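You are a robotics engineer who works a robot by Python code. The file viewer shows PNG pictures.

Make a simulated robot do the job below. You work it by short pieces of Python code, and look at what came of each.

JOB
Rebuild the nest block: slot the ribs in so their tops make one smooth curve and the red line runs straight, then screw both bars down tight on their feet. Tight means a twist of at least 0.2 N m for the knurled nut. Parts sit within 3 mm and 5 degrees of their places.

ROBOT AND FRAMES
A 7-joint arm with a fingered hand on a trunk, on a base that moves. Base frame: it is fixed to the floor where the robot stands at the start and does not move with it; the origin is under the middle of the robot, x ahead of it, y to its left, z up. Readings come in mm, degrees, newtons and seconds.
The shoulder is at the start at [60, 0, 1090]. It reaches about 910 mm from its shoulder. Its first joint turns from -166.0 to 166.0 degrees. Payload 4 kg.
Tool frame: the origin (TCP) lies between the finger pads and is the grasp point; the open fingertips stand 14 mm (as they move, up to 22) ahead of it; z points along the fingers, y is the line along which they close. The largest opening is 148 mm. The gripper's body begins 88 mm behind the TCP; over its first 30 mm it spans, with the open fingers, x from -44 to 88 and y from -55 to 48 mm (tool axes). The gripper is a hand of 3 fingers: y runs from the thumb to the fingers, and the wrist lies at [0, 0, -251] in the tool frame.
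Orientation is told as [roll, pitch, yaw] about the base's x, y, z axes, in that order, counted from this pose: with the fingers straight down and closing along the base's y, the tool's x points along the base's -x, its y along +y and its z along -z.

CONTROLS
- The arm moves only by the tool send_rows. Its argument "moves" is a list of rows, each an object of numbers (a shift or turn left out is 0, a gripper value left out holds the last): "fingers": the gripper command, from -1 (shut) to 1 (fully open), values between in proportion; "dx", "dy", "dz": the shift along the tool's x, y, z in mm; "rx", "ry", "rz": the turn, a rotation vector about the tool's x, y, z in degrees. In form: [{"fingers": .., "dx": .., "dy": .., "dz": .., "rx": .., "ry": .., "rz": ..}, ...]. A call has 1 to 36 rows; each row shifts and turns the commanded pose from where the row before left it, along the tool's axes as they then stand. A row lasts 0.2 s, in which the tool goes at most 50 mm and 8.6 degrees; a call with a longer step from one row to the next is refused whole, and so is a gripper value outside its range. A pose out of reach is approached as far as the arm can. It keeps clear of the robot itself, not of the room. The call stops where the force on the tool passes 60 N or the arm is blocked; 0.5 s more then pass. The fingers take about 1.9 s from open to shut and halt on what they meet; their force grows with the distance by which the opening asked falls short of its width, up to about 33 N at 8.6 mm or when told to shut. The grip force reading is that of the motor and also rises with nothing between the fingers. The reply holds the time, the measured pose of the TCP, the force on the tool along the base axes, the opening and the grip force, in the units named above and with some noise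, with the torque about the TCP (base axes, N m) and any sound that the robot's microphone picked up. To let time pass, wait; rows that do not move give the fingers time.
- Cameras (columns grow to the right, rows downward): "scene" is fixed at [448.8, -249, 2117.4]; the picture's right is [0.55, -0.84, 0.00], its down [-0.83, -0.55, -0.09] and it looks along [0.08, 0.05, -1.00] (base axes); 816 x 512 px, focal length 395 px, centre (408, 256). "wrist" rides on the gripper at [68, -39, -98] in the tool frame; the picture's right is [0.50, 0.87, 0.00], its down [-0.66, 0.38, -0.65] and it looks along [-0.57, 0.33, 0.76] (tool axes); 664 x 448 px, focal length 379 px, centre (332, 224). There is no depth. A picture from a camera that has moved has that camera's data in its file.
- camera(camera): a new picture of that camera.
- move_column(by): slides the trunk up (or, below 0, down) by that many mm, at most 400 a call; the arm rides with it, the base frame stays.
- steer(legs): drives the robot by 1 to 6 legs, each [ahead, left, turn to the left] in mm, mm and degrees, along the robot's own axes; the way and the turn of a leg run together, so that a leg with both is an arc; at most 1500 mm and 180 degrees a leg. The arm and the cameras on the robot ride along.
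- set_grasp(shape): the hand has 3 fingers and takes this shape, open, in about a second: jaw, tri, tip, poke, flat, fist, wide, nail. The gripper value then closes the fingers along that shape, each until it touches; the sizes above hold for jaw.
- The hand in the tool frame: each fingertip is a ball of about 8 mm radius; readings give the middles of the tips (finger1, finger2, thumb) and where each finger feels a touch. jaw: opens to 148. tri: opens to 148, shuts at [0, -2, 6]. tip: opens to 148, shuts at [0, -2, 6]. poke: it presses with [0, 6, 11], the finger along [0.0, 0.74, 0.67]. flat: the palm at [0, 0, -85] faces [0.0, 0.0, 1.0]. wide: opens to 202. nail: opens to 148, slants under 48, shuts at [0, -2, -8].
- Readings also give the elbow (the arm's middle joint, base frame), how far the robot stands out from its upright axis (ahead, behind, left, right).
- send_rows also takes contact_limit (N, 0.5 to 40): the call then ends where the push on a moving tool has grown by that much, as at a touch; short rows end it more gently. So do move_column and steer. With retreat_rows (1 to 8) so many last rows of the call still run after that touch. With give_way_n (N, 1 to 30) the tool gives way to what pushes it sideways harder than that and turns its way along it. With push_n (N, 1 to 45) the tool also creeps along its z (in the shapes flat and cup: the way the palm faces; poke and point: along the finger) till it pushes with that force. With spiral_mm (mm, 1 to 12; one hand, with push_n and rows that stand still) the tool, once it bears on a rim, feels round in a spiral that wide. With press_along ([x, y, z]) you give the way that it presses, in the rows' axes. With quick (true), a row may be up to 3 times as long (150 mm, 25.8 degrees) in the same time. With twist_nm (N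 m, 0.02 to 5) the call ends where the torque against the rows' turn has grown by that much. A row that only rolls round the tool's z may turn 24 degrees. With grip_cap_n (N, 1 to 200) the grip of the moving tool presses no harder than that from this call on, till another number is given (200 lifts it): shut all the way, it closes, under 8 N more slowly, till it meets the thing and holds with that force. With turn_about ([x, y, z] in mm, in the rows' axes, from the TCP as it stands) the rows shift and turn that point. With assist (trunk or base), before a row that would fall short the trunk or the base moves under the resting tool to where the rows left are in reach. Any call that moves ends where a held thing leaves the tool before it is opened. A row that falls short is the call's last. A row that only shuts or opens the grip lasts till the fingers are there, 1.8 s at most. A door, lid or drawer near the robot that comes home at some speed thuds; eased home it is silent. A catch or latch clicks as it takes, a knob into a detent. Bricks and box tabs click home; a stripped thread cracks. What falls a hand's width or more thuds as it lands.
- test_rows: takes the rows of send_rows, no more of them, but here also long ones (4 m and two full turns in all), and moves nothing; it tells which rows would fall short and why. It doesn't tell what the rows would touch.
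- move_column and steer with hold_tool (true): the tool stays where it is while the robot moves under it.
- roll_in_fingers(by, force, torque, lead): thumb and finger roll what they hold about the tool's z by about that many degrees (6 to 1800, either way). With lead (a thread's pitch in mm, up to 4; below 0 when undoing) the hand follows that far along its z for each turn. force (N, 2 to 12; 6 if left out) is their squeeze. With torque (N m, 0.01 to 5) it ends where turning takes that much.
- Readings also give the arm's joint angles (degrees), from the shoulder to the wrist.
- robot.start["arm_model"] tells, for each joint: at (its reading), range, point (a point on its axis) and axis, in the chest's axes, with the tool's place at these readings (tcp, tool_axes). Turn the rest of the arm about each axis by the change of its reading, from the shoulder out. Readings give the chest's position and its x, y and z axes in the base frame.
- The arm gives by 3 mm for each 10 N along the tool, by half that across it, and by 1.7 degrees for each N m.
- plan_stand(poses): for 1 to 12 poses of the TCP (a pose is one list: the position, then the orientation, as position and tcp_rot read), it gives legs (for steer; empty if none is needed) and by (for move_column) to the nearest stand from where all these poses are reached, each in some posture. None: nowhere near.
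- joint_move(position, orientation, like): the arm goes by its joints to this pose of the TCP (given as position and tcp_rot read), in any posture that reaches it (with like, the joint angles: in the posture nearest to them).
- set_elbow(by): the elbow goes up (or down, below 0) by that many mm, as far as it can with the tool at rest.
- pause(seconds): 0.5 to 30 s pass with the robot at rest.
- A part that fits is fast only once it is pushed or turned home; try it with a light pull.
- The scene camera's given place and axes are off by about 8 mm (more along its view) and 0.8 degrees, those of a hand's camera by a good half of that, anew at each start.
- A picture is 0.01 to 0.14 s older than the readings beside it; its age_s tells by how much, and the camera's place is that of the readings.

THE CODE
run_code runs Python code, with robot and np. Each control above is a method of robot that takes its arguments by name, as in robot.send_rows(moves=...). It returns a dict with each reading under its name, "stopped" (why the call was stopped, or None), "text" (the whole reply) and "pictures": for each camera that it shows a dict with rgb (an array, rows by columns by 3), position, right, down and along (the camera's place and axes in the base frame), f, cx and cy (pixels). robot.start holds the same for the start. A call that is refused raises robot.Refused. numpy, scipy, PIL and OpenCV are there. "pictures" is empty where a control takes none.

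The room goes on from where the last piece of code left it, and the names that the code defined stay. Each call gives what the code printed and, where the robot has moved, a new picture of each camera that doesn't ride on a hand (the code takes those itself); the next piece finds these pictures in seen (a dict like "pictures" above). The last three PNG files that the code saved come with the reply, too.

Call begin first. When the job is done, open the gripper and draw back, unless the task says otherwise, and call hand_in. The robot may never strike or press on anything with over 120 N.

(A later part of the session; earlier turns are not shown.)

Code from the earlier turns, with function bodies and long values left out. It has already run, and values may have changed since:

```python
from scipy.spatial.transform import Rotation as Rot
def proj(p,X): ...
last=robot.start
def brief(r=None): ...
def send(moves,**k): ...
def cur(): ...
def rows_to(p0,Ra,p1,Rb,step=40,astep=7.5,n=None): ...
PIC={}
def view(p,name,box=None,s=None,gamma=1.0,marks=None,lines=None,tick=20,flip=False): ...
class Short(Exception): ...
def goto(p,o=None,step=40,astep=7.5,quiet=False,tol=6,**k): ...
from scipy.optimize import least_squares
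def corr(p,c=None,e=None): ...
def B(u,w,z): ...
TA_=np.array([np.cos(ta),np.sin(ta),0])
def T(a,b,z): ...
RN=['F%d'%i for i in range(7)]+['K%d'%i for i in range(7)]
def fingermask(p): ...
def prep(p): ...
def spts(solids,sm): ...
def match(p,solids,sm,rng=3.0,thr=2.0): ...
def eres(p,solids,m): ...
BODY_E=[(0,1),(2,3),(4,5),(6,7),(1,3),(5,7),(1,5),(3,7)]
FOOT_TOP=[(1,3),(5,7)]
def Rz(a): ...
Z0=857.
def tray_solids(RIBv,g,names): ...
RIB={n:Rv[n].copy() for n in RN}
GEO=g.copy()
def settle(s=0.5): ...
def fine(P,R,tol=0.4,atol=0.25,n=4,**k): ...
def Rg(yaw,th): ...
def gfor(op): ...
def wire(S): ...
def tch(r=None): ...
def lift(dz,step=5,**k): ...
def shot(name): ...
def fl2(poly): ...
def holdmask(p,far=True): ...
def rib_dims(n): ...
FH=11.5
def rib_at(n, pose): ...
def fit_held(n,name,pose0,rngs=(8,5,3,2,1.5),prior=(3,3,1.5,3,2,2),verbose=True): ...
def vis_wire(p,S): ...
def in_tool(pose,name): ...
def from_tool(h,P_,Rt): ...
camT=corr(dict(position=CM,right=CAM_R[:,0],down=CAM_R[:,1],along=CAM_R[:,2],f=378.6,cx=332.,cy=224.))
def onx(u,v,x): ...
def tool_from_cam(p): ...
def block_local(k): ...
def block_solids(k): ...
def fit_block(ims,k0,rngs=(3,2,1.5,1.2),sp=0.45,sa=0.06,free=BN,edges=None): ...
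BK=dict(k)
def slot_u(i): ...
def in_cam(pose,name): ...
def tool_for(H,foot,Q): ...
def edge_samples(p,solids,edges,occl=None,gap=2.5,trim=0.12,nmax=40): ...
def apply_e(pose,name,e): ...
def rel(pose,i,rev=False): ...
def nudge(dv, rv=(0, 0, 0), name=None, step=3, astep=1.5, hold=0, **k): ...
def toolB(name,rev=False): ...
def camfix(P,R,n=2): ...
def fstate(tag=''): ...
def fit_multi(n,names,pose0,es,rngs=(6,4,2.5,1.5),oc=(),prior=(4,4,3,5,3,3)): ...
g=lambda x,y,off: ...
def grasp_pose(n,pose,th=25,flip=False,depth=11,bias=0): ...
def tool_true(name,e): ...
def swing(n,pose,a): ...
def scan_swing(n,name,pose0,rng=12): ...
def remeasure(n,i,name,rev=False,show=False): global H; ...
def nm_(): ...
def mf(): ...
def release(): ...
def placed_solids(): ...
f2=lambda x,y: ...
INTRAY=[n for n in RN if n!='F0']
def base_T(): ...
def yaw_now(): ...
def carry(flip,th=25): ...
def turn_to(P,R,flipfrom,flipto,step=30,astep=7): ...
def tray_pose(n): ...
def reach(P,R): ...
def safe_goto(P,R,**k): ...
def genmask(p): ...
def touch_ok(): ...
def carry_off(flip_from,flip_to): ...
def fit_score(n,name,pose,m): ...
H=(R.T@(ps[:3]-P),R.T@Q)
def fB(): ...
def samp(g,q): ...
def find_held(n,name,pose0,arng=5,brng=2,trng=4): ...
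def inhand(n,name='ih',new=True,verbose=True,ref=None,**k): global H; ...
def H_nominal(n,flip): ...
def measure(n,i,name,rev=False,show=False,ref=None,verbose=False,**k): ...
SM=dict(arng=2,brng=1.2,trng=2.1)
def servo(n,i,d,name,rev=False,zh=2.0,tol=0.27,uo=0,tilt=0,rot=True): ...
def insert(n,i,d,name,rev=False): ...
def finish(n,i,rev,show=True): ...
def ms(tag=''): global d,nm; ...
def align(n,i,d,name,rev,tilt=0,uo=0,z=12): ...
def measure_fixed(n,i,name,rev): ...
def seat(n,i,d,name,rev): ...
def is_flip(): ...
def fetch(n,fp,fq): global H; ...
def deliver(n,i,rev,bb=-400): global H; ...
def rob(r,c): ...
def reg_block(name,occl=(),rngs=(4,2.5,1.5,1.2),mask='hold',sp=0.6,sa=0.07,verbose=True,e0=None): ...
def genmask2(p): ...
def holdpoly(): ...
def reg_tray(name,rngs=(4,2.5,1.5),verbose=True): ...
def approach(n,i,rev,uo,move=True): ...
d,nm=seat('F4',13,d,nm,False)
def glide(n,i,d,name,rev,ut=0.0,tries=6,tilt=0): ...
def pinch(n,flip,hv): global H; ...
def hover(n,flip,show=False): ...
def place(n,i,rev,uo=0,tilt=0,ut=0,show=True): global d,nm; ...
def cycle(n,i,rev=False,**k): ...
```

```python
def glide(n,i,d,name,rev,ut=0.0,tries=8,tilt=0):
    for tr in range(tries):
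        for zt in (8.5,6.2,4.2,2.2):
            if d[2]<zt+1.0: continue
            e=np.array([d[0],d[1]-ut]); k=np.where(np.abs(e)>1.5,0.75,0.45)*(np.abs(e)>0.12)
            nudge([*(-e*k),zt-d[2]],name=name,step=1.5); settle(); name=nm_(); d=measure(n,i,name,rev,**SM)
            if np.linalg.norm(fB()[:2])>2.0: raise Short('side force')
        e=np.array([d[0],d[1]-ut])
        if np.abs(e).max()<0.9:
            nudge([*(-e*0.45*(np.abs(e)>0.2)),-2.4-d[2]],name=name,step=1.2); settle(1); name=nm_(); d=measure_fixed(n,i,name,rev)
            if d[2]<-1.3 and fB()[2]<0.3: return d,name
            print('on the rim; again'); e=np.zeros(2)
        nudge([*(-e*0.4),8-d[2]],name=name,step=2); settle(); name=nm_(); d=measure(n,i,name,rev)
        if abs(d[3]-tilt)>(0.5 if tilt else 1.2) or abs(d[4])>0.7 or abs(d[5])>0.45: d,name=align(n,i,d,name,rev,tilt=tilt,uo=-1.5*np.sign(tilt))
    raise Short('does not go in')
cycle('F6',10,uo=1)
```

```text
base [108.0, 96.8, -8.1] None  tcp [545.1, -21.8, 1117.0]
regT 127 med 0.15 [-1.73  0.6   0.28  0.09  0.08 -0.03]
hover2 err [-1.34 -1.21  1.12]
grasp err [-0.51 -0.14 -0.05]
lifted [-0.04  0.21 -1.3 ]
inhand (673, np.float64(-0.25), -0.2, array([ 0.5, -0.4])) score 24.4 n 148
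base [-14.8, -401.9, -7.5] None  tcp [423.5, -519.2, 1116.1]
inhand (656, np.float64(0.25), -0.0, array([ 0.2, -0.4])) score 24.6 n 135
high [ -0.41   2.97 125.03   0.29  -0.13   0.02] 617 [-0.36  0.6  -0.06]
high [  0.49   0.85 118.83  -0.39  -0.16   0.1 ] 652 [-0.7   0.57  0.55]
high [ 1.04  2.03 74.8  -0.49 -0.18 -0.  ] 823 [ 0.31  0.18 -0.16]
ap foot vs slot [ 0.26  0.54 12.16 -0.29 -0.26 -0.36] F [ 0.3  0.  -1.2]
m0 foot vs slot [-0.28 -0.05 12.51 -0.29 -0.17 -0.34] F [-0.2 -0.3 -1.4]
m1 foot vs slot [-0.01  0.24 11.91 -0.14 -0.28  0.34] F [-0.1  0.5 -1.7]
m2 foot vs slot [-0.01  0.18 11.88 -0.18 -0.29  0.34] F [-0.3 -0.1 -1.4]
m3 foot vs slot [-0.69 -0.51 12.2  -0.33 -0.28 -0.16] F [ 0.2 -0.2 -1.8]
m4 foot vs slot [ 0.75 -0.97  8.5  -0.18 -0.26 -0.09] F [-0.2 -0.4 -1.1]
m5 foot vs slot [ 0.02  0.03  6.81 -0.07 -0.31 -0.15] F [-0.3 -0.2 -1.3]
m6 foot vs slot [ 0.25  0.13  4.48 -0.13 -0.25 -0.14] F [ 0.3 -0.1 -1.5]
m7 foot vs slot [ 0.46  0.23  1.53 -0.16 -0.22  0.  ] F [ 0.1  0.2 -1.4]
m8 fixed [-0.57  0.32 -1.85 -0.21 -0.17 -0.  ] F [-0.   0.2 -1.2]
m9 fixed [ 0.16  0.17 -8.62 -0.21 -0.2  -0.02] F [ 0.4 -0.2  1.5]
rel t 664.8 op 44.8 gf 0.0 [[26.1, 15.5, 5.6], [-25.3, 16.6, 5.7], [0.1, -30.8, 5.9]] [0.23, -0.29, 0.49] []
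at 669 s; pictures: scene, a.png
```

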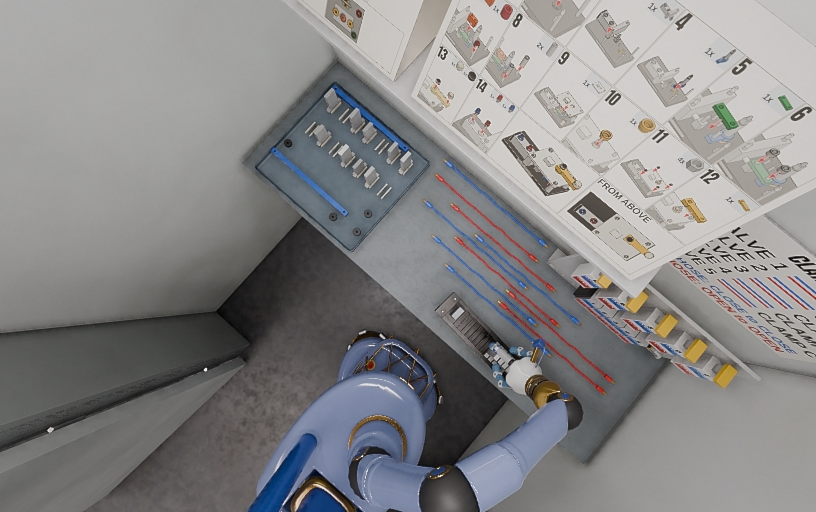

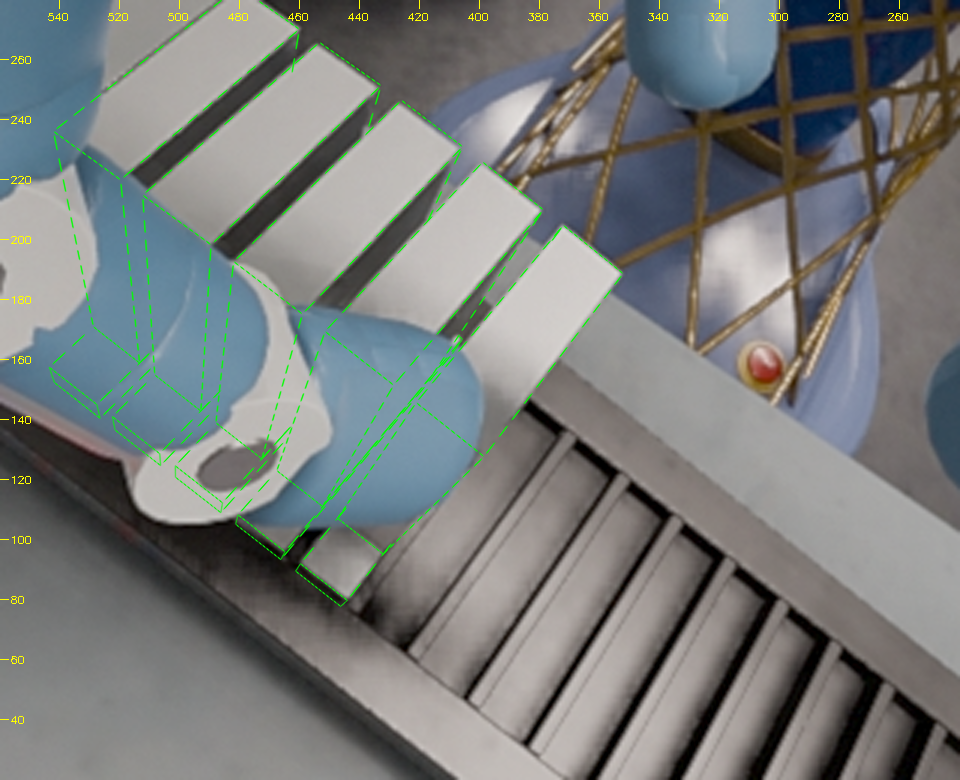

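```python
cycle('K0',9,rev=True,uo=1)
```

```text
base [135.5, 79.5, -7.7] None  tcp [573.2, -39.7, 1115.8]
regT 164 med 0.11 [ 0.05  0.05 -1.01 -0.02  0.03 -0.03]
hover2 err [-1.32 -0.4  -0.22]
grasp err [ 1.37  1.43 -0.88]
grasp err [ 0.28  0.34 -1.1 ]
lifted [-0.25  0.1  -1.42]
inhand (496, np.float64(1.5), -0.6, array([-1.6, -1. ])) score 20.9 n 90
base [-13.4, -385.7, -8.5] None  tcp [418.5, -518.2, 1114.8]
inhand (708, np.float64(-0.25), 0.4, array([-0.1,  0.2])) score 25.8 n 97
high [ -0.27   3.55 124.71  -0.12  -0.01  -0.16] 579 [-0.1  -0.02  0.08]
high [  1.1    0.94 119.4   -0.08  -0.05  -0.01] 606 [-0.2   0.59  0.21]
high [-2.15  0.97 75.28 -0.07 -0.1  -0.18] 850 [-0.48 -0.02  0.85]
ap foot vs slot [-0.16  0.   10.68 -0.33  0.35 -0.71] F [ 0.1  0.1 -1.4]
m10 foot vs slot [ 0.26  0.18 12.99  0.2  -0.14 -0.11] F [ 0.5  0.2 -1.3]
m11 foot vs slot [ 0.59  0.39  8.49  0.11 -0.17  0.03] F [-0.2 -0.1 -1.5]
m0 foot vs slot [ 0.04 -0.31  6.53  0.09 -0.08 -0.29] F [ 0.  -0.5 -1.4]
m1 foot vs slot [-0.17  0.25  3.42  0.09 -0.23  0.29] F [ 0.   0.  -1.7]
m2 foot vs slot [ 0.01  0.29  1.98  0.04 -0.28  0.42] F [ 0.   0.7 -1.4]
m3 fixed [ 0.34  0.51 -0.98  0.05 -0.14  0.39] F [ 0.1  0.  -1.4]
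on the rim; again
m4 foot vs slot [-0.36 -0.57  7.56  0.05 -0.07 -0.2 ] F [-0.  -0.2 -1.4]
m5 foot vs slot [-0.27 -0.46  6.87  0.02 -0.2   0.03] F [ 0.4 -0.2 -0.8]
m6 foot vs slot [ 0.31 -0.22  4.06  0.02 -0.25  0.41] F [ 0.3 -0.5 -1.1]
m7 foot vs slot [-0.26  0.39  1.79 -0.07 -0.11  0.38] F [-0.4  0.2 -1.6]
m8 fixed [ 0.45  0.99 -2.6  -0.1  -0.12  0.37] F [-0.2 -0.3 -1.4]
m9 fixed [ 0.67 -0.87 -8.07 -0.11 -0.12  0.34] F [-0.3 -0.   1.1]
rel t 749.5 op 45.3 gf 0.0 [[26.1, 16.6, 5.7], [-26.3, 15.5, 6.1], [-0.2, -30.3, 5.3]] [-0.15, -0.07, 0.2] []
at 755 s; pictures: scene, a.png
```

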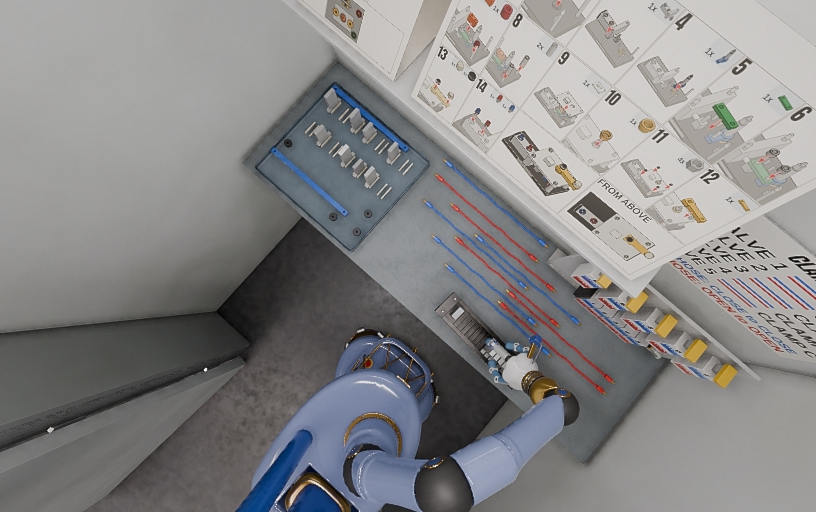

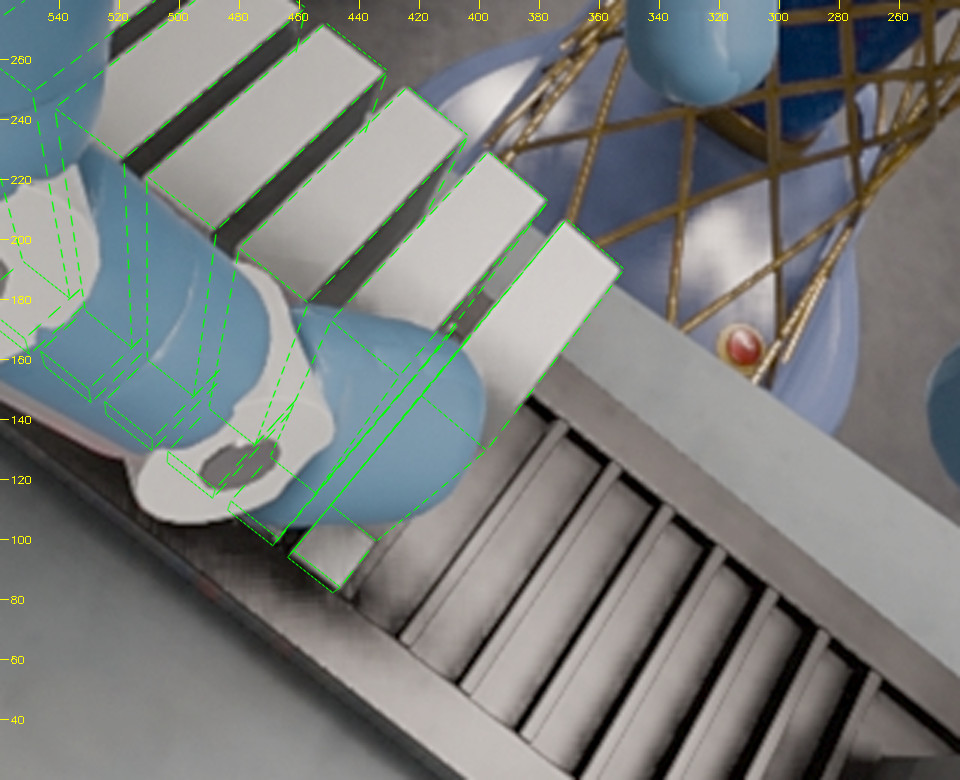

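```python
def glide(n,i,d,name,rev,ut=0.0,tries=8,tilt=0):
    for tr in range(tries):
        for zt in (8.5,6.2,4.2,2.2):
            if d[2]<zt+1.0: continue
            e=np.array([d[0],d[1]-ut]); k=np.where(np.abs(e)>1.5,0.75,0.45)*(np.abs(e)>0.12)
            nudge([*(-e*k),zt-d[2]],name=name,step=1.5); settle(); name=nm_(); d=measure(n,i,name,rev,**SM)
            if np.linalg.norm(fB()[:2])>2.0: raise Short('side force')
        e=np.array([d[0],d[1]-ut])
        if np.abs(e).max()<0.9:
            nudge([*(-e*0.45*(np.abs(e)>0.2)),-2.4-d[2]],name=name,step=1.2); settle(1); name=nm_(); d=measure_fixed(n,i,name,rev)
            if d[2]>=-1.5 and fB()[2]<-0.4:
                nudge([0,0,-1.8],name=name,step=1.2); settle(1); name=nm_(); d=measure_fixed(n,i,name,rev)
            if d[2]<-1.5 and fB()[2]<0.3: return d,name
            print('on the rim; again'); e=np.zeros(2)
        nudge([*(-e*0.4),8-d[2]],name=name,step=2); settle(); name=nm_(); d=measure(n,i,name,rev)
        if abs(d[3]-tilt)>(0.5 if tilt else 1.2) or abs(d[4])>0.7 or abs(d[5])>0.45: d,name=align(n,i,d,name,rev,tilt=tilt,uo=-1.5*np.sign(tilt))
    raise Short('does not go in')
cycle('F1',8,uo=1)
```

```text
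base [94.2, 0.5, -7.8] None  tcp [531.3, -115.0, 1115.6]
regT 257 med 0.11 [-1.07  1.29  0.69  0.04  0.08  0.01]
hover2 err [-0.5  -0.17  0.77]
grasp err [-0.25 -0.01 -1.1 ]
lifted [ 0.22  0.22 -1.43]
inhand (159, np.float64(-2.5), -0.0, array([1.7, 0.8])) score 24.6 n 141
base [-10.5, -351.7, -7.4] None  tcp [431.5, -471.8, 1113.7]
inhand (641, np.float64(0.25), -0.2, array([ 0.5, -0.1])) score 27.1 n 141
high [  0.65   3.36 122.83   0.02   0.05   0.2 ] 519 [-0.27 -0.07 -0.07]
high [ -1.75   1.34 116.53  -0.1    0.09   0.1 ] 523 [-0.14  0.38  0.18]
high [ -0.49   1.31 114.87  -0.18   0.11   0.1 ] 612 [-0.47  0.32  0.79]
high [ 1.36 -0.08 75.67 -0.15  0.02  0.08] 785 [-0.45  0.19 -0.1 ]
ap foot vs slot [-1.24  1.37 12.04 -0.11  0.13 -0.17] F [ 0.2  0.1 -1.4]
m10 foot vs slot [-0.1   0.85  8.26 -0.21  0.11 -0.11] F [-0.2 -0.  -1. ]
m11 foot vs slot [-0.01  0.24  6.85 -0.04  0.03  0.03] F [-0.3 -0.2 -1.1]
m0 foot vs slot [ 0.3   0.44  4.76 -0.12  0.06  0.02] F [-0.3  0.2 -1. ]
m1 foot vs slot [-0.08 -0.32  1.77 -0.06 -0.01  0.24] F [ 0.3 -0.  -1.2]
m2 fixed [-0.83  0.02 -3.24 -0.11 -0.01  0.26] F [ 0.3 -0.2 -1.2]
m3 fixed [-0.26  0.17 -7.92 -0.04  0.04  0.25] F [-0.1 -0.2 -1.5]
rel t 812.3 op 45.1 gf 0.0 [[26.4, 14.7, 6.5], [-26.0, 15.8, 5.6], [0.5, -31.1, 6.7]] [0.08, 0.0, -0.04] []
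at 816 s; pictures: scene, a.png
```

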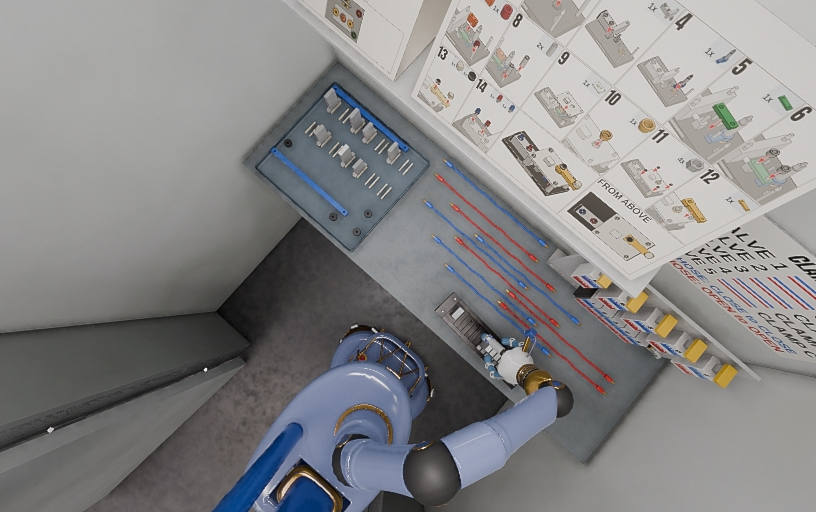

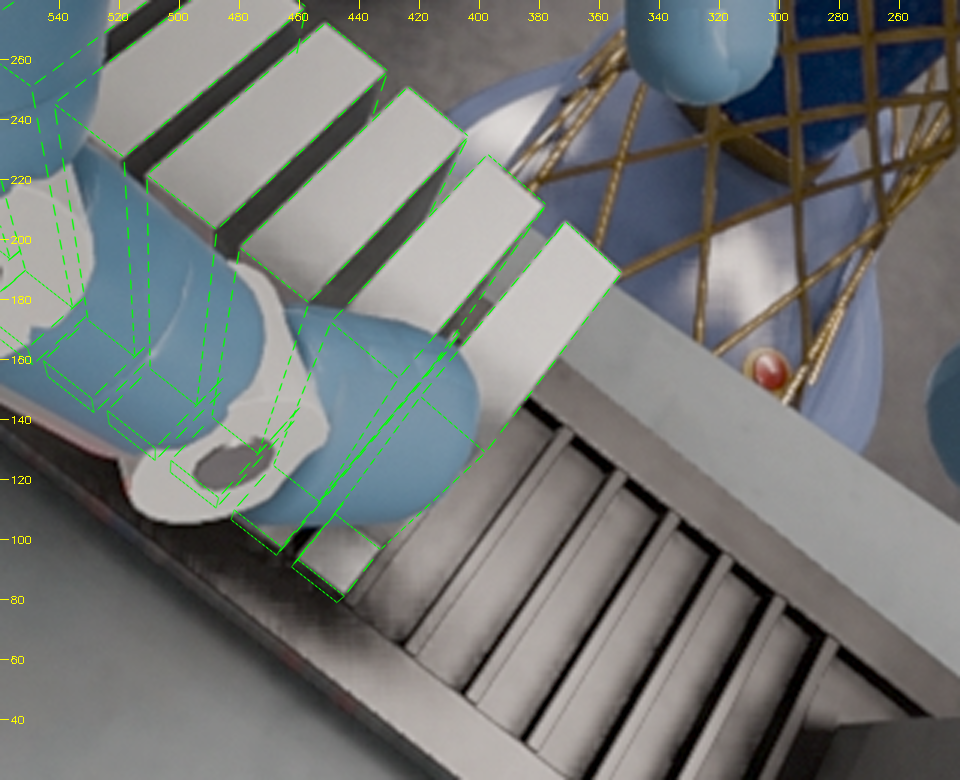

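```python
mk=holdmask(PIC['ih'],far=False)&genmask2(PIC['ih'])
for n in ['F1','K4','F3','K1','K6','F5','K3','F2']:
    o=[]
    for th in (25,20,15,10,5):
        P,R=grasp_pose(n,tray_pose(n),th=th,flip=False); ps=tray_pose(n); Q=Rot.from_rotvec(ps[3:],degrees=True).as_matrix(); ps[:3]+=R@np.array([0,-2.2,0])
        pts=np.array([[x,y,FH] for x in np.linspace(-29,-18,6) for y in np.linspace(-6,6,5)])@Q.T+ps[:3]
        q=proj(camT,(pts-P)@R); o.append(round(float((~mk[q[:,1].astype(int),q[:,0].astype(int)]).mean()),2))
    print(n,o)
cycle('K4',7,uo=1)
```

```text
F1 [0.8, 1.0, 1.0, 1.0, 1.0]
K4 [0.8, 0.97, 1.0, 1.0, 1.0]
F3 [0.8, 0.97, 1.0, 1.0, 1.0]
K1 [0.67, 0.9, 1.0, 1.0, 1.0]
K6 [0.67, 0.9, 1.0, 1.0, 1.0]
F5 [0.53, 0.8, 0.97, 1.0, 1.0]
K3 [0.5, 0.73, 0.9, 1.0, 1.0]
F2 [0.33, 0.67, 0.8, 0.97, 1.0]
base [142.7, 96.1, -8.2] None  tcp [577.0, -32.2, 1114.9]
t: 823.6
position: [776.8, 194.7, 1030.0]
tcp_rot: [-25.1, -0.1, 171.1]
force: [0.2, -0.5, -0.7]
torque: [0.0, 0.03, 0.0]
opening: 56.2
gripper_force: 0.1
shape: jaw
fingertips: [[30.9, 18.1, 5.4], [-31.2, 17.9, 5.9], [-0.2, -36.3, 6.4]]
joint angles: [-11.6, 42.1, -5.4, 74.0, 31.9, 64.1, 84.3]
elbow: [455.4, 100.1, 1367.3]
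joints allow a turn about the tool's z of: [100.0, -300.0]
trunk travel left (down, up): [-576.0, 14.0]
robot x, y, heading: [142.6, 95.8, -8.2]
stands out: [708.0, 305.0, 315.0, 320.0]
chest position: [141.1, 96.5, 1141.0]
chest axes: [[0.9897, -0.1429, 0.0], [0.1429, 0.9897, 0.0001], [-0.0001, -0.0001, 1.0]]
Traceback (most recent call last):
  File "code68", line 12, in fetch
    hv=hover(n,fp,show=False); pinch(n,fp,hv); carry_off(fp,fq)
  File "code73", line 41, in hover
    safe_goto(np.array([*(P+back)[:2],max(P[2]+70,1030)]),R,quiet=True)
    ~~~~~~~~~^^^^^^^^^^^^^^^^^^^^^^^^^^^^^^^^^^^^^^^^^^^^^^^^^^^^^^^^^^
  File "code53", line 10, in safe_goto
    return goto(P,R,**k)
  File "code10", line 12, in goto
    print(r['text']); raise Short('did not arrive')
                      ^^^^^^^^^^^^^^^^^^^^^^^^^^^^^
Short: did not arrive
at 824 s; pictures: scene
```

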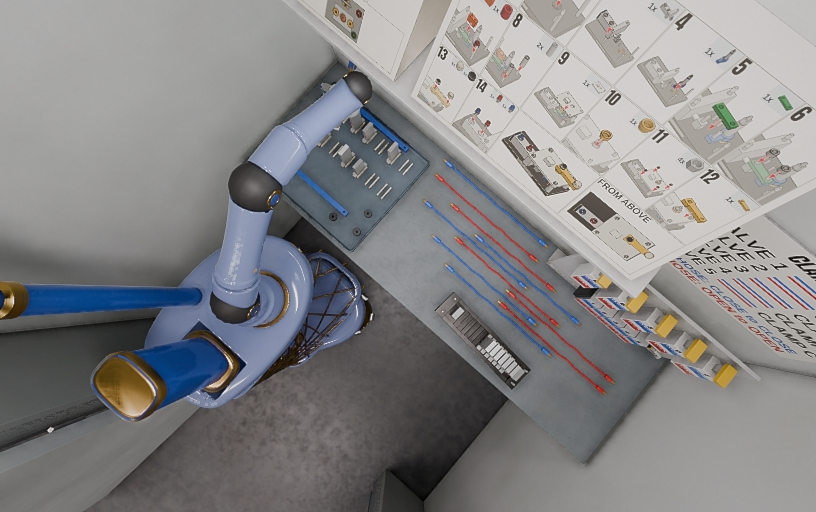

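```python
goto.__defaults__=(None,40,7.5,False,11)
print(goto.__code__.co_varnames[:6])
TH={n:25 for n in RN}; TH.update(F3=22,K1=20,K6=20,F5=17,K3=15,F2=12)
THETA=[25]
def grasp_pose(n,pose,th=None,flip=False,depth=11,bias=0):
    th=TH[n] if th is None else th
    Q=Rot.from_rotvec(pose[3:],degrees=True).as_matrix(); hl,hr=rib_dims(n)
    Pp=pose[:3]+Q@np.array([0,bias,(hl+hr)/2-depth]); R=Q@Rg(180 if flip else 0,th)
    return Pp-R@np.array([0,14.5,6.]),R
def carry(flip):
    b=base_T(); return T(b[0]+450,b[1]-60,1115), Rg(-8.6-(180 if flip else 0),THETA[0])
def cycle(n,i,rev=False,**k):
    THETA[0]=TH[n]
    fetch(n,not rev,True); deliver(n,i,rev,bb=-400 if i>8 else -340); place(n,i,rev,**k)
n='K4'; hv=hover(n,True); pinch(n,True,hv); carry_off(True,True); H=H_nominal(n,True); inhand(n,'ih')
deliver(n,7,False,bb=-340); place(n,7,False,uo=1)
```

```text
('p', 'o', 'step', 'astep', 'quiet', 'tol')
regT 475 med 0.16 [-0.87  1.54 -0.24 -0.03  0.16  0.07]
hover2 err [1.21 0.8  0.08]
grasp err [ 0.49 -1.54  0.93]
grasp err [0.56 0.14 0.19]
lifted [-0.07 -0.17 -1.26]
inhand (550, np.float64(-1.5), 0.2, array([0.8, 0.8])) score 24.3 n 139
base [-3.8, -335.4, -7.5] None  tcp [434.4, -453.6, 1115.1]
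inhand (573, np.float64(0.0), -0.6, array([-0.1,  0.2])) score 22.6 n 133
high [ -1.73   5.41 123.83  -0.07   0.11  -0.07] 453 [-1.09 -0.05  0.95]
high [  1.48  -1.4  117.66   0.02   0.05  -0.12] 556 [ 0.11  0.06 -0.15]
high [ -0.08   0.65 116.38   0.01   0.06  -0.12] 460 [-0.22  0.34  0.05]
high [-0.07  1.49 75.3   0.08  0.13 -0.12] 724 [-0.64  0.56 -0.8 ]
ap foot vs slot [-0.59 -0.29 11.68 -0.12 -0.02 -0.39] F [-0.1  0.3 -1.3]
m4 foot vs slot [ 0.91 -0.05 12.03 -0.14  0.09  0.13] F [-0.1 -0.3 -1.3]
m5 foot vs slot [ 0.78  0.92  9.34 -0.05 -0.06  0.29] F [-0.   0.2 -1.3]
m6 foot vs slot [ 0.42  0.41  6.3  -0.02 -0.04  0.28] F [ 0.   0.4 -1.2]
m7 foot vs slot [-0.28 -0.51  3.91  0.06 -0.06  0.28] F [-0.1 -0.2 -1. ]
m8 foot vs slot [0.44 0.36 3.26 0.06 0.02 0.32] F [ 0.2 -0.3 -1.6]
m9 fixed [ 0.32  0.09 -2.04 -0.    0.04  0.33] F [-0.2 -0.1 -1.5]
m10 fixed [-0.19 -1.08 -8.15 -0.02  0.03  0.33] F [-0.   0.4  1.6]
rel t 881.6 op 45.4 gf 0.1 [[26.4, 16.1, 6.4], [-26.6, 16.4, 6.2], [0.2, -31.6, 6.2]] [0.02, -0.26, 0.09] []
at 886 s; pictures: scene, a.png
```

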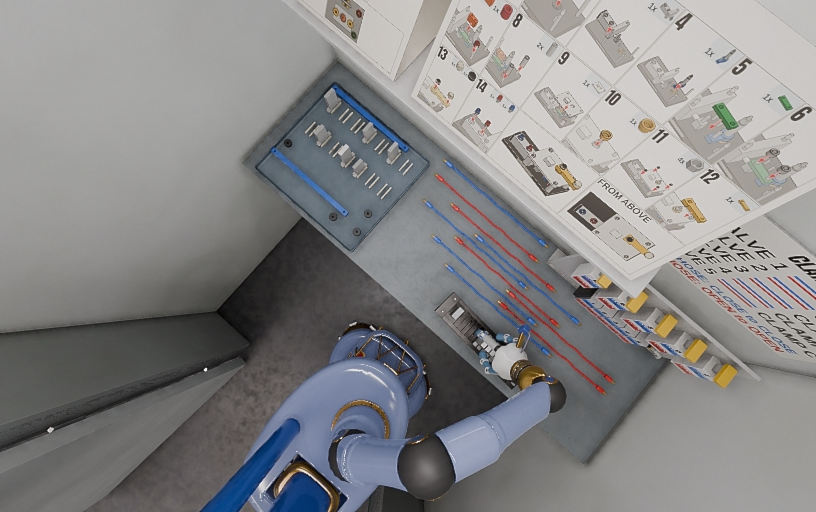

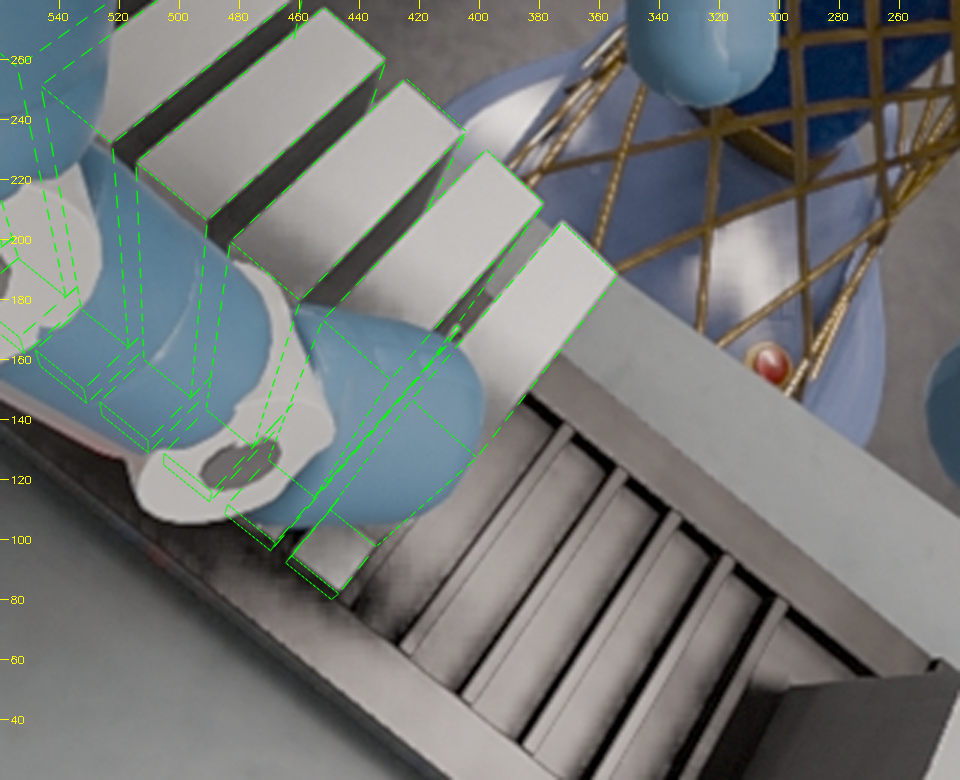

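```python
cycle('F3',6,rev=True,uo=1)
```

```text
base [104.4, 99.7, -7.1] None  tcp [541.7, -15.9, 1116.4]
regT 221 med 0.10 [-0.03  0.39  0.33 -0.01  0.04  0.04]
hover2 err [0.52 1.24 0.09]
grasp err [ 0.09  0.91 -1.64]
grasp err [-0.7   0.79 -0.21]
grasp err [-0.09  0.37  0.23]
lifted [ 0.1   0.05 -1.24]
inhand (697, np.float64(1.25), -0.6, array([-0.4, -0.1])) score 26.4 n 145
base [-6.4, -344.7, -8.5] None  tcp [429.5, -470.8, 1116.2]
inhand (711, np.float64(0.0), 0.4, array([-0.1, -0.1])) score 28.0 n 138
high [ -1.41   2.89 124.2   -0.17  -0.07   0.2 ] 417 [-0.4   0.27  0.82]
high [  0.65   0.2  118.04  -0.23  -0.11   0.1 ] 422 [0.09 0.59 0.09]
high [ 0.85  2.52 75.49 -0.15  0.04  0.08] 553 [-0.83 -0.01 -0.11]
ap foot vs slot [-1.72  0.87 13.08 -0.21 -0.09  0.51] F [ 0.  -0.1 -1.2]
m11 foot vs slot [ 0.32  0.29 11.47 -0.2  -0.19 -0.11] F [ 0.  -0.1 -0.8]
m0 foot vs slot [ 0.47  0.53  8.96 -0.14 -0.16 -0.15] F [ 0.4 -0.1 -1. ]
m1 foot vs slot [ 0.26  0.41  6.1  -0.09 -0.18 -0.22] F [ 0.2  0.1 -1.4]
m2 foot vs slot [-0.29 -0.34  4.43 -0.13 -0.11 -0.18] F [ 0.2 -0.  -1.4]
m3 foot vs slot [ 0.17 -0.46  1.74 -0.16 -0.11 -0.08] F [-0.2 -0.1 -1. ]
m4 fixed [ 0.34 -0.24 -3.08 -0.11  0.04 -0.07] F [-0.2  0.2 -1.3]
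m5 fixed [ 0.74 -0.32 -8.46 -0.21  0.02 -0.1 ] F [-2.   0.2  1.5]
rel t 959.4 op 46.2 gf 0.2 [[27.4, 16.6, 6.1], [-26.8, 14.5, 4.9], [-0.2, -31.3, 5.9]] [-0.37, 0.11, -0.08] []
at 964 s; pictures: scene, a.png
```

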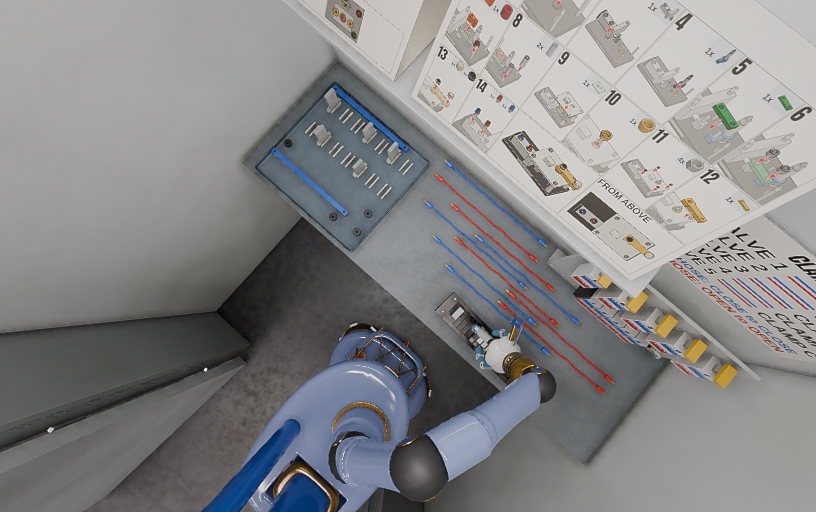

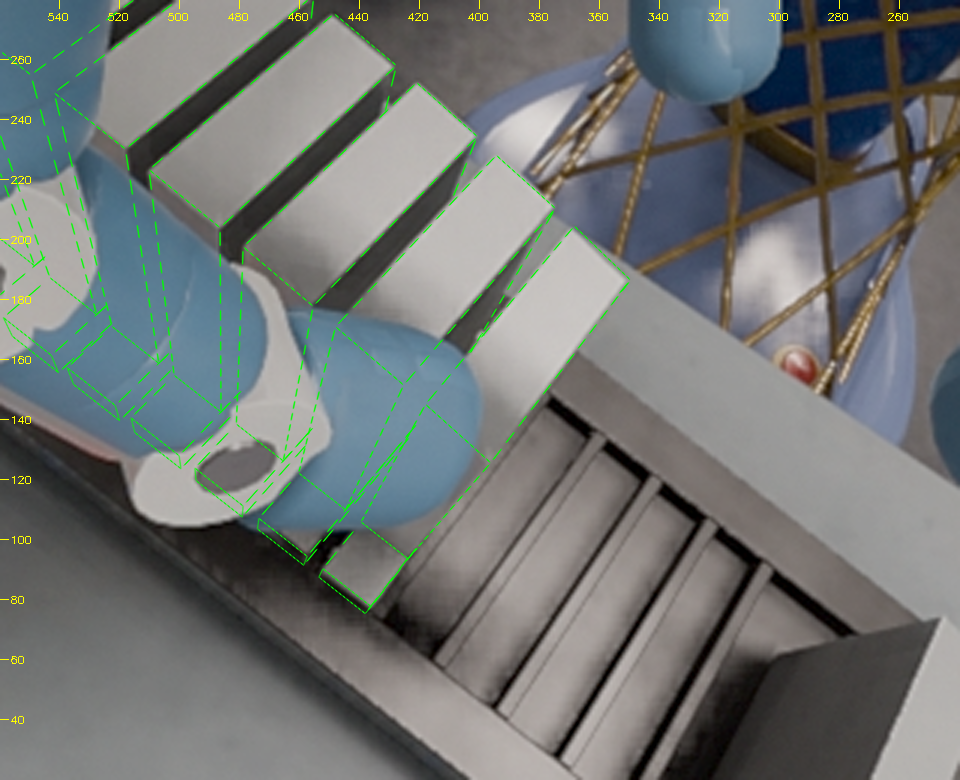

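```python
cycle('K1',5,uo=1)
```

```text
base [125.3, -12.0, -8.2] None  tcp [560.0, -126.6, 1119.2]
regT 258 med 0.15 [-0.25 -0.03 -0.26 -0.05  0.07 -0.  ]
hover2 err [ 0.23 -1.18  1.05]
grasp err [-1.52  0.19  0.64]
grasp err [ 0.06 -0.08  0.  ]
lifted [-0.25 -0.01 -1.04]
inhand (132, np.float64(0.5), 0.6, array([0.2, 0.2])) score 26.3 n 116
base [-6.9, -327.4, -7.2] None  tcp [435.0, -455.6, 1115.6]
inhand (733, np.float64(-0.25), -0.2, array([-0.1,  0.2])) score 31.0 n 113
high [ -0.42   4.97 124.49   0.09  -0.04   0.19] 426 [-0.23  1.34  0.63]
high [ -0.09   3.17 118.88   0.2   -0.07   0.25] 313 [0.23 0.84 0.57]
high [ -0.09  -1.05 116.1   -0.02  -0.11   0.22] 454 [-0.21 -0.24  0.11]
high [  0.43   0.43 113.86   0.01  -0.03   0.19] 567 [-0.11 -0.51 -0.61]
high [ 0.5   1.57 73.72  0.02  0.    0.21] 562 [-0.79 -0.24  0.91]
ap foot vs slot [ 0.    0.29 13.26 -0.   -0.22 -0.07] F [-0.4 -0.1 -1.1]
m6 foot vs slot [ 0.36  0.58  8.7  -0.1  -0.19 -0.01] F [-0.1  0.1 -1.3]
m7 foot vs slot [ 0.08  0.13  6.64  0.03 -0.12 -0.02] F [-0.   0.1 -1.4]
m8 foot vs slot [-1.25  0.29  3.7  -0.06 -0.14 -0.03] F [-0.  -0.3 -1. ]
m9 foot vs slot [-0.24 -0.17  2.64  0.01 -0.07  0.02] F [-0.2 -0.1 -1.3]
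m10 fixed [-0.55 -0.41 -2.45 -0.04 -0.01  0.08] F [-0.1 -0.1 -1.1]
m11 fixed [ 0.34 -0.45 -8.29 -0.01 -0.13  0.02] F [-0.3  0.   1.5]
rel t 1026.8 op 43.6 gf 0.0 [[24.8, 16.4, 6.0], [-26.2, 16.2, 6.5], [0.0, -30.8, 6.6]] [0.07, 0.02, 1.0] []
at 1031 s; pictures: scene, a.png
```

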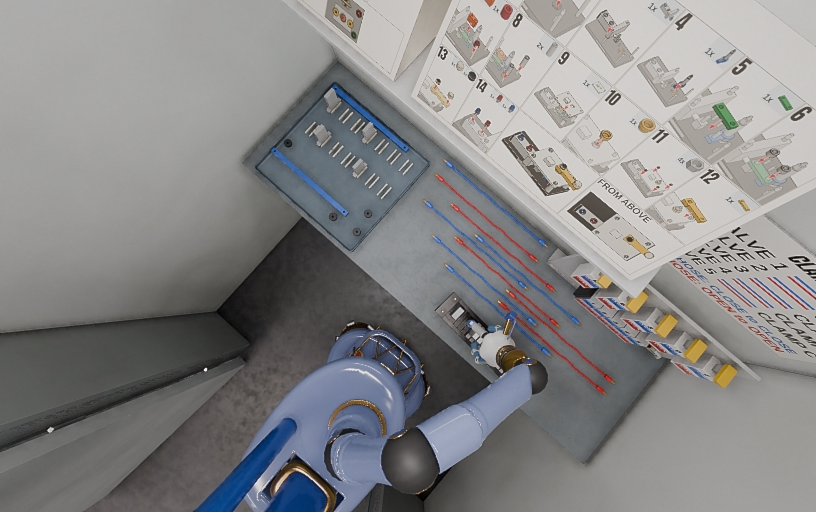

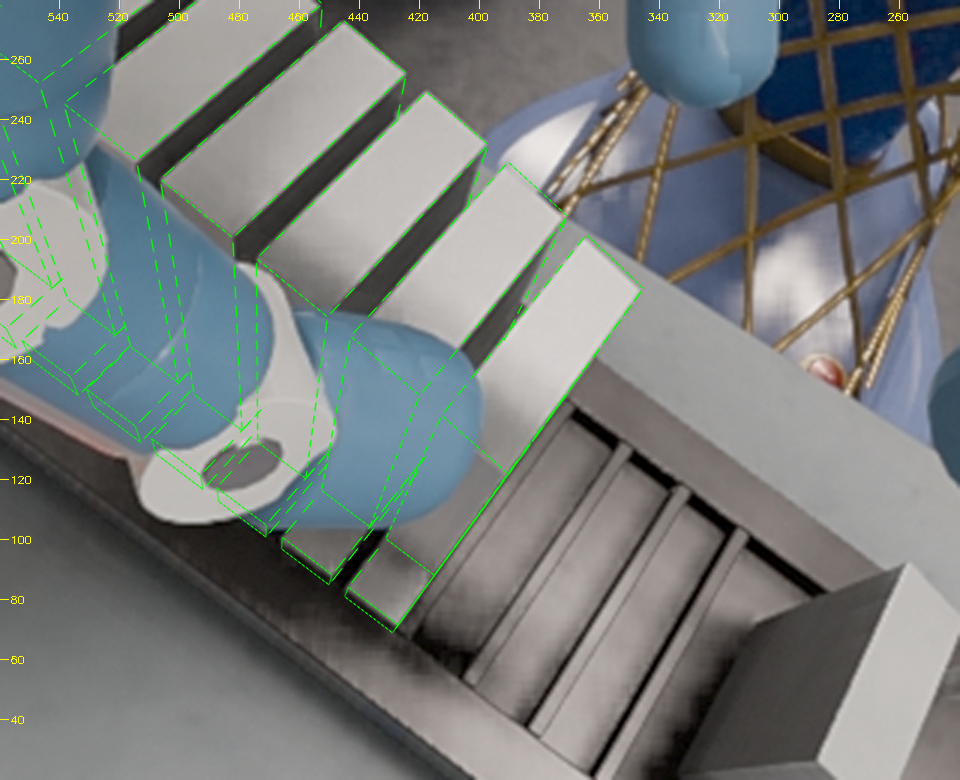

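```python
TH['K6']=22
cycle('K6',4,uo=1)
```

```text
base [138.1, 89.0, -8.3] None  tcp [573.5, -36.7, 1115.4]
regT 91 med 0.29 [-0.09  0.32  0.07 -0.04  0.05  0.07]
hover2 err [-1.23  0.75 -1.83]
grasp err [-0.71 -1.5   0.98]
grasp err [-0.14 -0.77 -0.11]
lifted [ 0.24  0.1  -0.95]
inhand (435, np.float64(-0.5), -0.6, array([-0.1, -0.7])) score 20.9 n 140
base [-5.0, -334.5, -8.1] None  tcp [435.9, -456.9, 1115.6]
inhand (496, np.float64(-0.25), -0.0, array([ 0.5, -0.1])) score 27.0 n 136
high [ -2.22   2.56 124.74   0.25   0.14   0.06] 364 [-0.49  0.48  0.24]
high [  1.23   1.49 118.53  -0.15   0.08   0.05] 479 [-0.06  0.62  0.45]
high [ -0.89   1.16 116.02  -0.22   0.02   0.12] 473 [-0.35 -0.48  0.62]
high [-0.12  0.88 75.43 -0.13  0.1   0.15] 458 [-1.14 -0.92 -0.26]
ap foot vs slot [ 0.62  1.19 13.79 -0.07  0.18 -0.47] F [ 0.   0.2 -1. ]
m0 foot vs slot [ 0.47  0.37 11.17 -0.09  0.14  0.31] F [ 0.3 -0.4 -1.2]
m1 foot vs slot [-0.09 -0.2  12.13 -0.2   0.12 -0.13] F [-0.2  0.3 -1.4]
m2 foot vs slot [-0.88  1.13  9.18  0.04  0.13 -0.31] F [-0.   0.1 -1. ]
m3 foot vs slot [ 0.04  0.42  5.48 -0.11  0.2  -0.31] F [-0.1 -0.4 -1.1]
m4 foot vs slot [-0.57 -0.21  4.8  -0.2   0.21 -0.28] F [-0.3 -0.3 -0.9]
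m5 foot vs slot [-0.49 -0.08  1.92 -0.11  0.19 -0.21] F [-0.3 -0.4 -1.1]
m6 fixed [ 0.33 -0.52 -1.62 -0.14  0.29 -0.2 ] F [-0.3 -0.1 -1.4]
m7 fixed [ 0.31 -0.98 -8.37 -0.23  0.16 -0.22] F [-0.8  0.2  1.3]
rel t 1097.5 op 45.5 gf 0.0 [[25.5, 15.8, 5.1], [-26.6, 15.6, 5.3], [-0.5, -30.4, 6.0]] [-0.42, 0.07, -0.01] []
at 1102 s; pictures: scene, a.png
```

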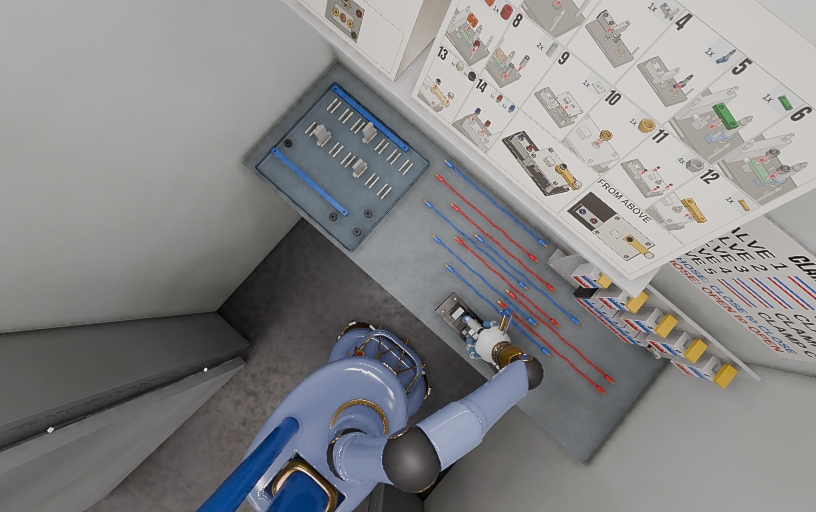

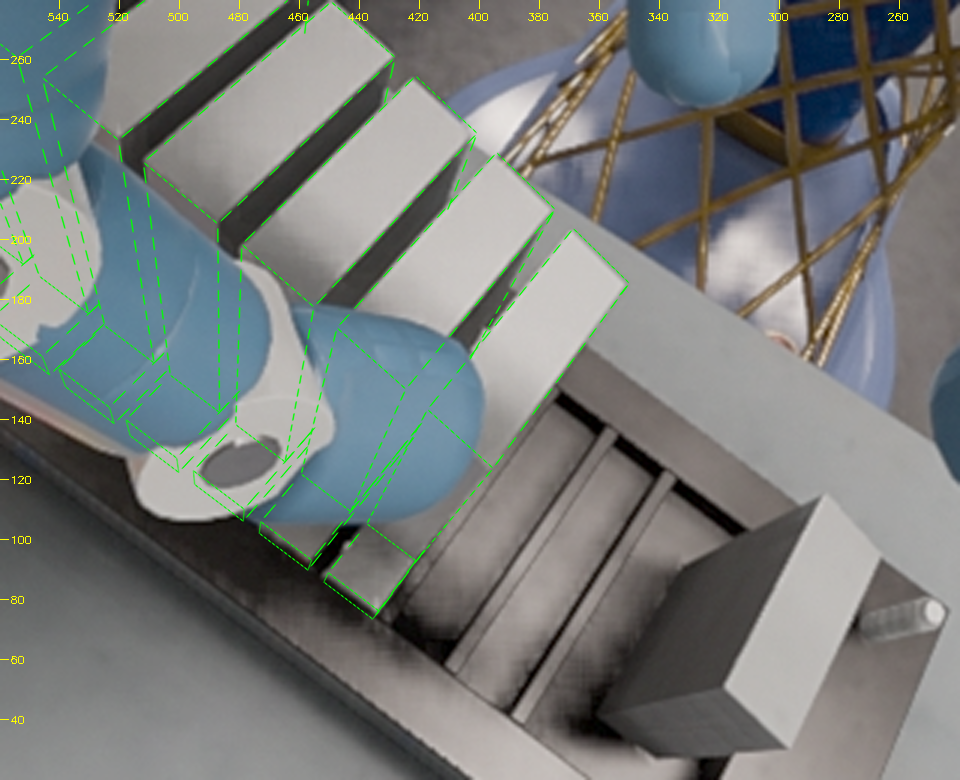

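```python
cycle('F5',3,uo=1)
```

```text
base [101.3, 90.3, -7.5] None  tcp [541.6, -29.0, 1113.6]
regT 86 med 0.10 [-0.76 -0.36  0.24 -0.02  0.05 -0.02]
hover2 err [ 1.99  0.39 -1.2 ]
grasp err [ 0.53  0.12 -0.91]
lifted [-0.14  0.29 -1.14]
inhand (557, np.float64(-1.25), -0.2, array([0.8, 0.8])) score 25.9 n 181
base [-6.6, -341.8, -8.6] None  tcp [430.3, -468.5, 1114.6]
inhand (429, np.float64(0.0), -0.4, array([-0.1, -0.1])) score 36.5 n 191
high [ -1.19   3.04 124.37   0.02  -0.08   0.02] 355 [-1.13  0.18  0.01]
high [ -0.3    1.57 117.74   0.2    0.02   0.02] 458 [-0.22 -0.39 -0.39]
high [ 0.14  1.91 75.46  0.21  0.01  0.07] 403 [-0.16  0.09  0.35]
ap foot vs slot [-0.35  2.05 12.92 -0.11 -0.34  0.36] F [-0.  -0.1 -1.2]
m8 foot vs slot [-0.21 -0.8  12.12 -0.25  0.14 -0.15] F [ 0.  -0.1 -1.1]
m9 foot vs slot [ 0.77 -1.21  8.54 -0.21  0.08 -0.14] F [-0.1  0.2 -0.9]
m10 foot vs slot [-0.48  0.44  6.34 -0.13  0.05 -0.18] F [-0.  -0.  -0.9]
m11 foot vs slot [ 0.71 -0.27  4.68 -0.17  0.16 -0.15] F [-0.5  0.3 -1.2]
m0 foot vs slot [-0.21  0.04  1.36 -0.16  0.3  -0.18] F [-0.  -0.1 -1.1]
m1 fixed [-0.1   0.38 -2.42 -0.2   0.2  -0.18] F [ 0.1  0.2 -1.1]
m2 fixed [-0.97 -0.04 -8.33 -0.16  0.14 -0.21] F [ 0.5  0.  -0.6]
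rel t 1162.5 op 46.3 gf 0.1 [[27.2, 15.9, 5.2], [-26.1, 15.2, 6.2], [0.3, -30.1, 6.3]] [0.56, -0.2, 0.14] []
at 1167 s; pictures: scene, a.png
```

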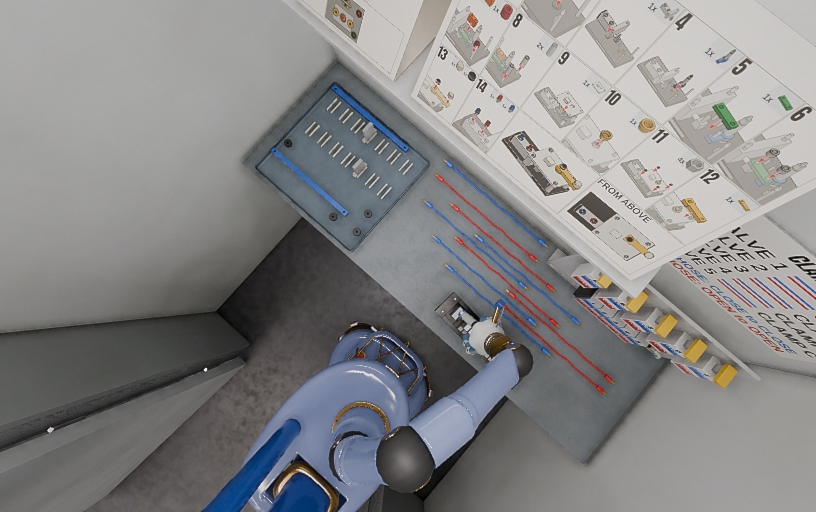

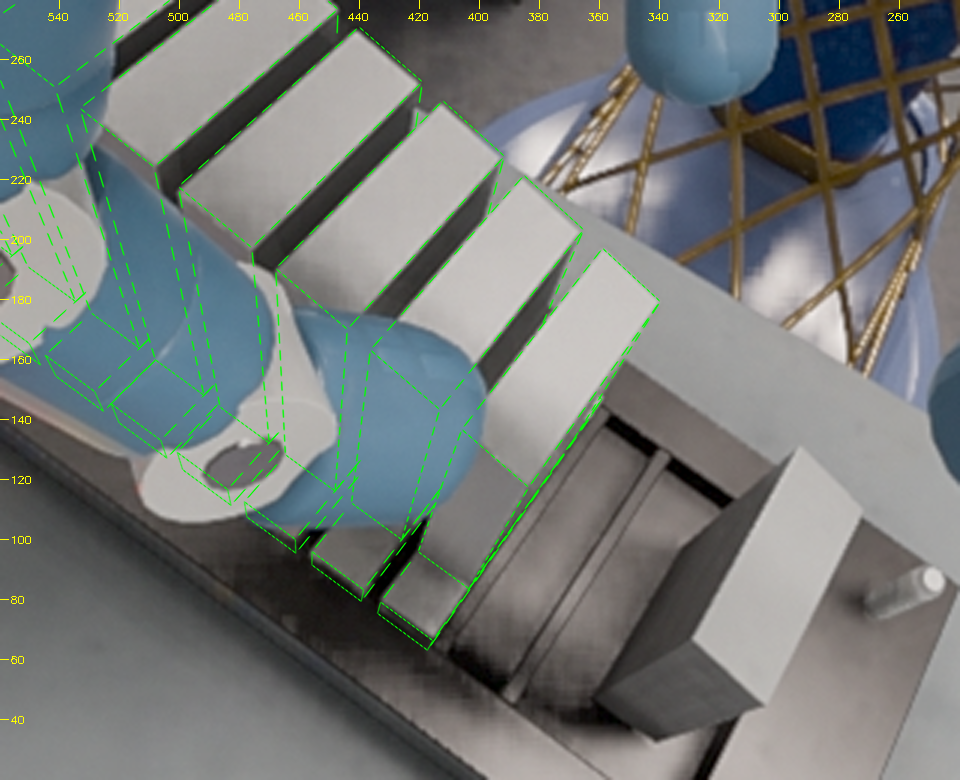

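```python
cycle('F2',1,uo=-4,tilt=0.9,ut=0.0)
```

```text
base [96.5, 50.7, -8.0] None  tcp [536.8, -63.9, 1112.9]
regT 91 med 0.10 [-0.47 -0.15  0.1   0.02  0.04 -0.  ]
hover2 err [ 0.19 -0.15  0.12]
grasp err [ 0.33 -0.48 -1.08]
lifted [ 0.23  0.12 -1.  ]
inhand (452, np.float64(-2.25), -0.2, array([0.8, 0.5])) score 36.5 n 209
base [-4.9, -342.1, -7.7] None  tcp [434.8, -458.5, 1118.7]
inhand (297, np.float64(1.5), -1.2, array([-0.4, -0.1])) score 30.9 n 188
high [ -0.27  -0.36 123.66   0.02   0.12   0.12] 339 [-0.09 -0.73 -0.23]
high [  1.05  -6.28 118.47   0.03   0.17   0.12] 348 [-0.63 -0.35  0.14]
high [  0.22  -4.07 116.36   0.14   0.1    0.14] 336 [-0.21  1.14  0.35]
high [-0.01 -4.55 74.91  0.09  0.1   0.17] 290 [ 0.38  0.2  -0.42]
ap foot vs slot [-0.73 -4.46 11.09 -0.22 -0.08  0.11] F [ 0.2 -0.  -1.1]
m3 foot vs slot [ 0.12 -2.69 13.89  0.5  -0.06  0.17] F [-0.  -0.2 -1.3]
m4 foot vs slot [-0.48 -0.85 10.86  1.25 -0.87  0.08] F [ 0.   0.3 -0.8]
m5 foot vs slot [ 0.05 -1.57 13.19  0.9   0.73  0.25] F [ 0.1  0.  -1. ]
m6 foot vs slot [ 0.2  -1.66 10.26  0.95 -1.27 -0.32] F [-0.3  0.3 -0.7]
m7 foot vs slot [ 1.28 -0.61  9.88  0.82 -0.07 -0.12] F [-0.1  0.2 -1.2]
m8 foot vs slot [-0.55 -0.26  6.41  0.29 -0.1  -0.06] F [-0.2 -0.  -1.2]
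m9 foot vs slot [-0.24 -0.08  4.09  0.17 -0.12  0.  ] F [ 0.2 -0.4 -1. ]
m10 foot vs slot [ 0.31 -0.07  2.62  0.37  0.04 -0.01] F [ 0.2 -0.3 -0.9]
m11 fixed [-0.58  0.31 -3.01  0.32 -0.08  0.  ] F [ 0.6 -0.2 -0.9]
m0 fixed [-0.16 -0.14 -7.95  0.3  -0.06 -0.01] F [0.8 0.2 1. ]
rel t 1231.5 op 45.7 gf 0.1 [[26.2, 15.8, 6.0], [-25.1, 15.4, 5.4], [0.0, -32.0, 5.7]] [0.3, 0.07, 0.23] []
at 1236 s; pictures: scene, a.png
```

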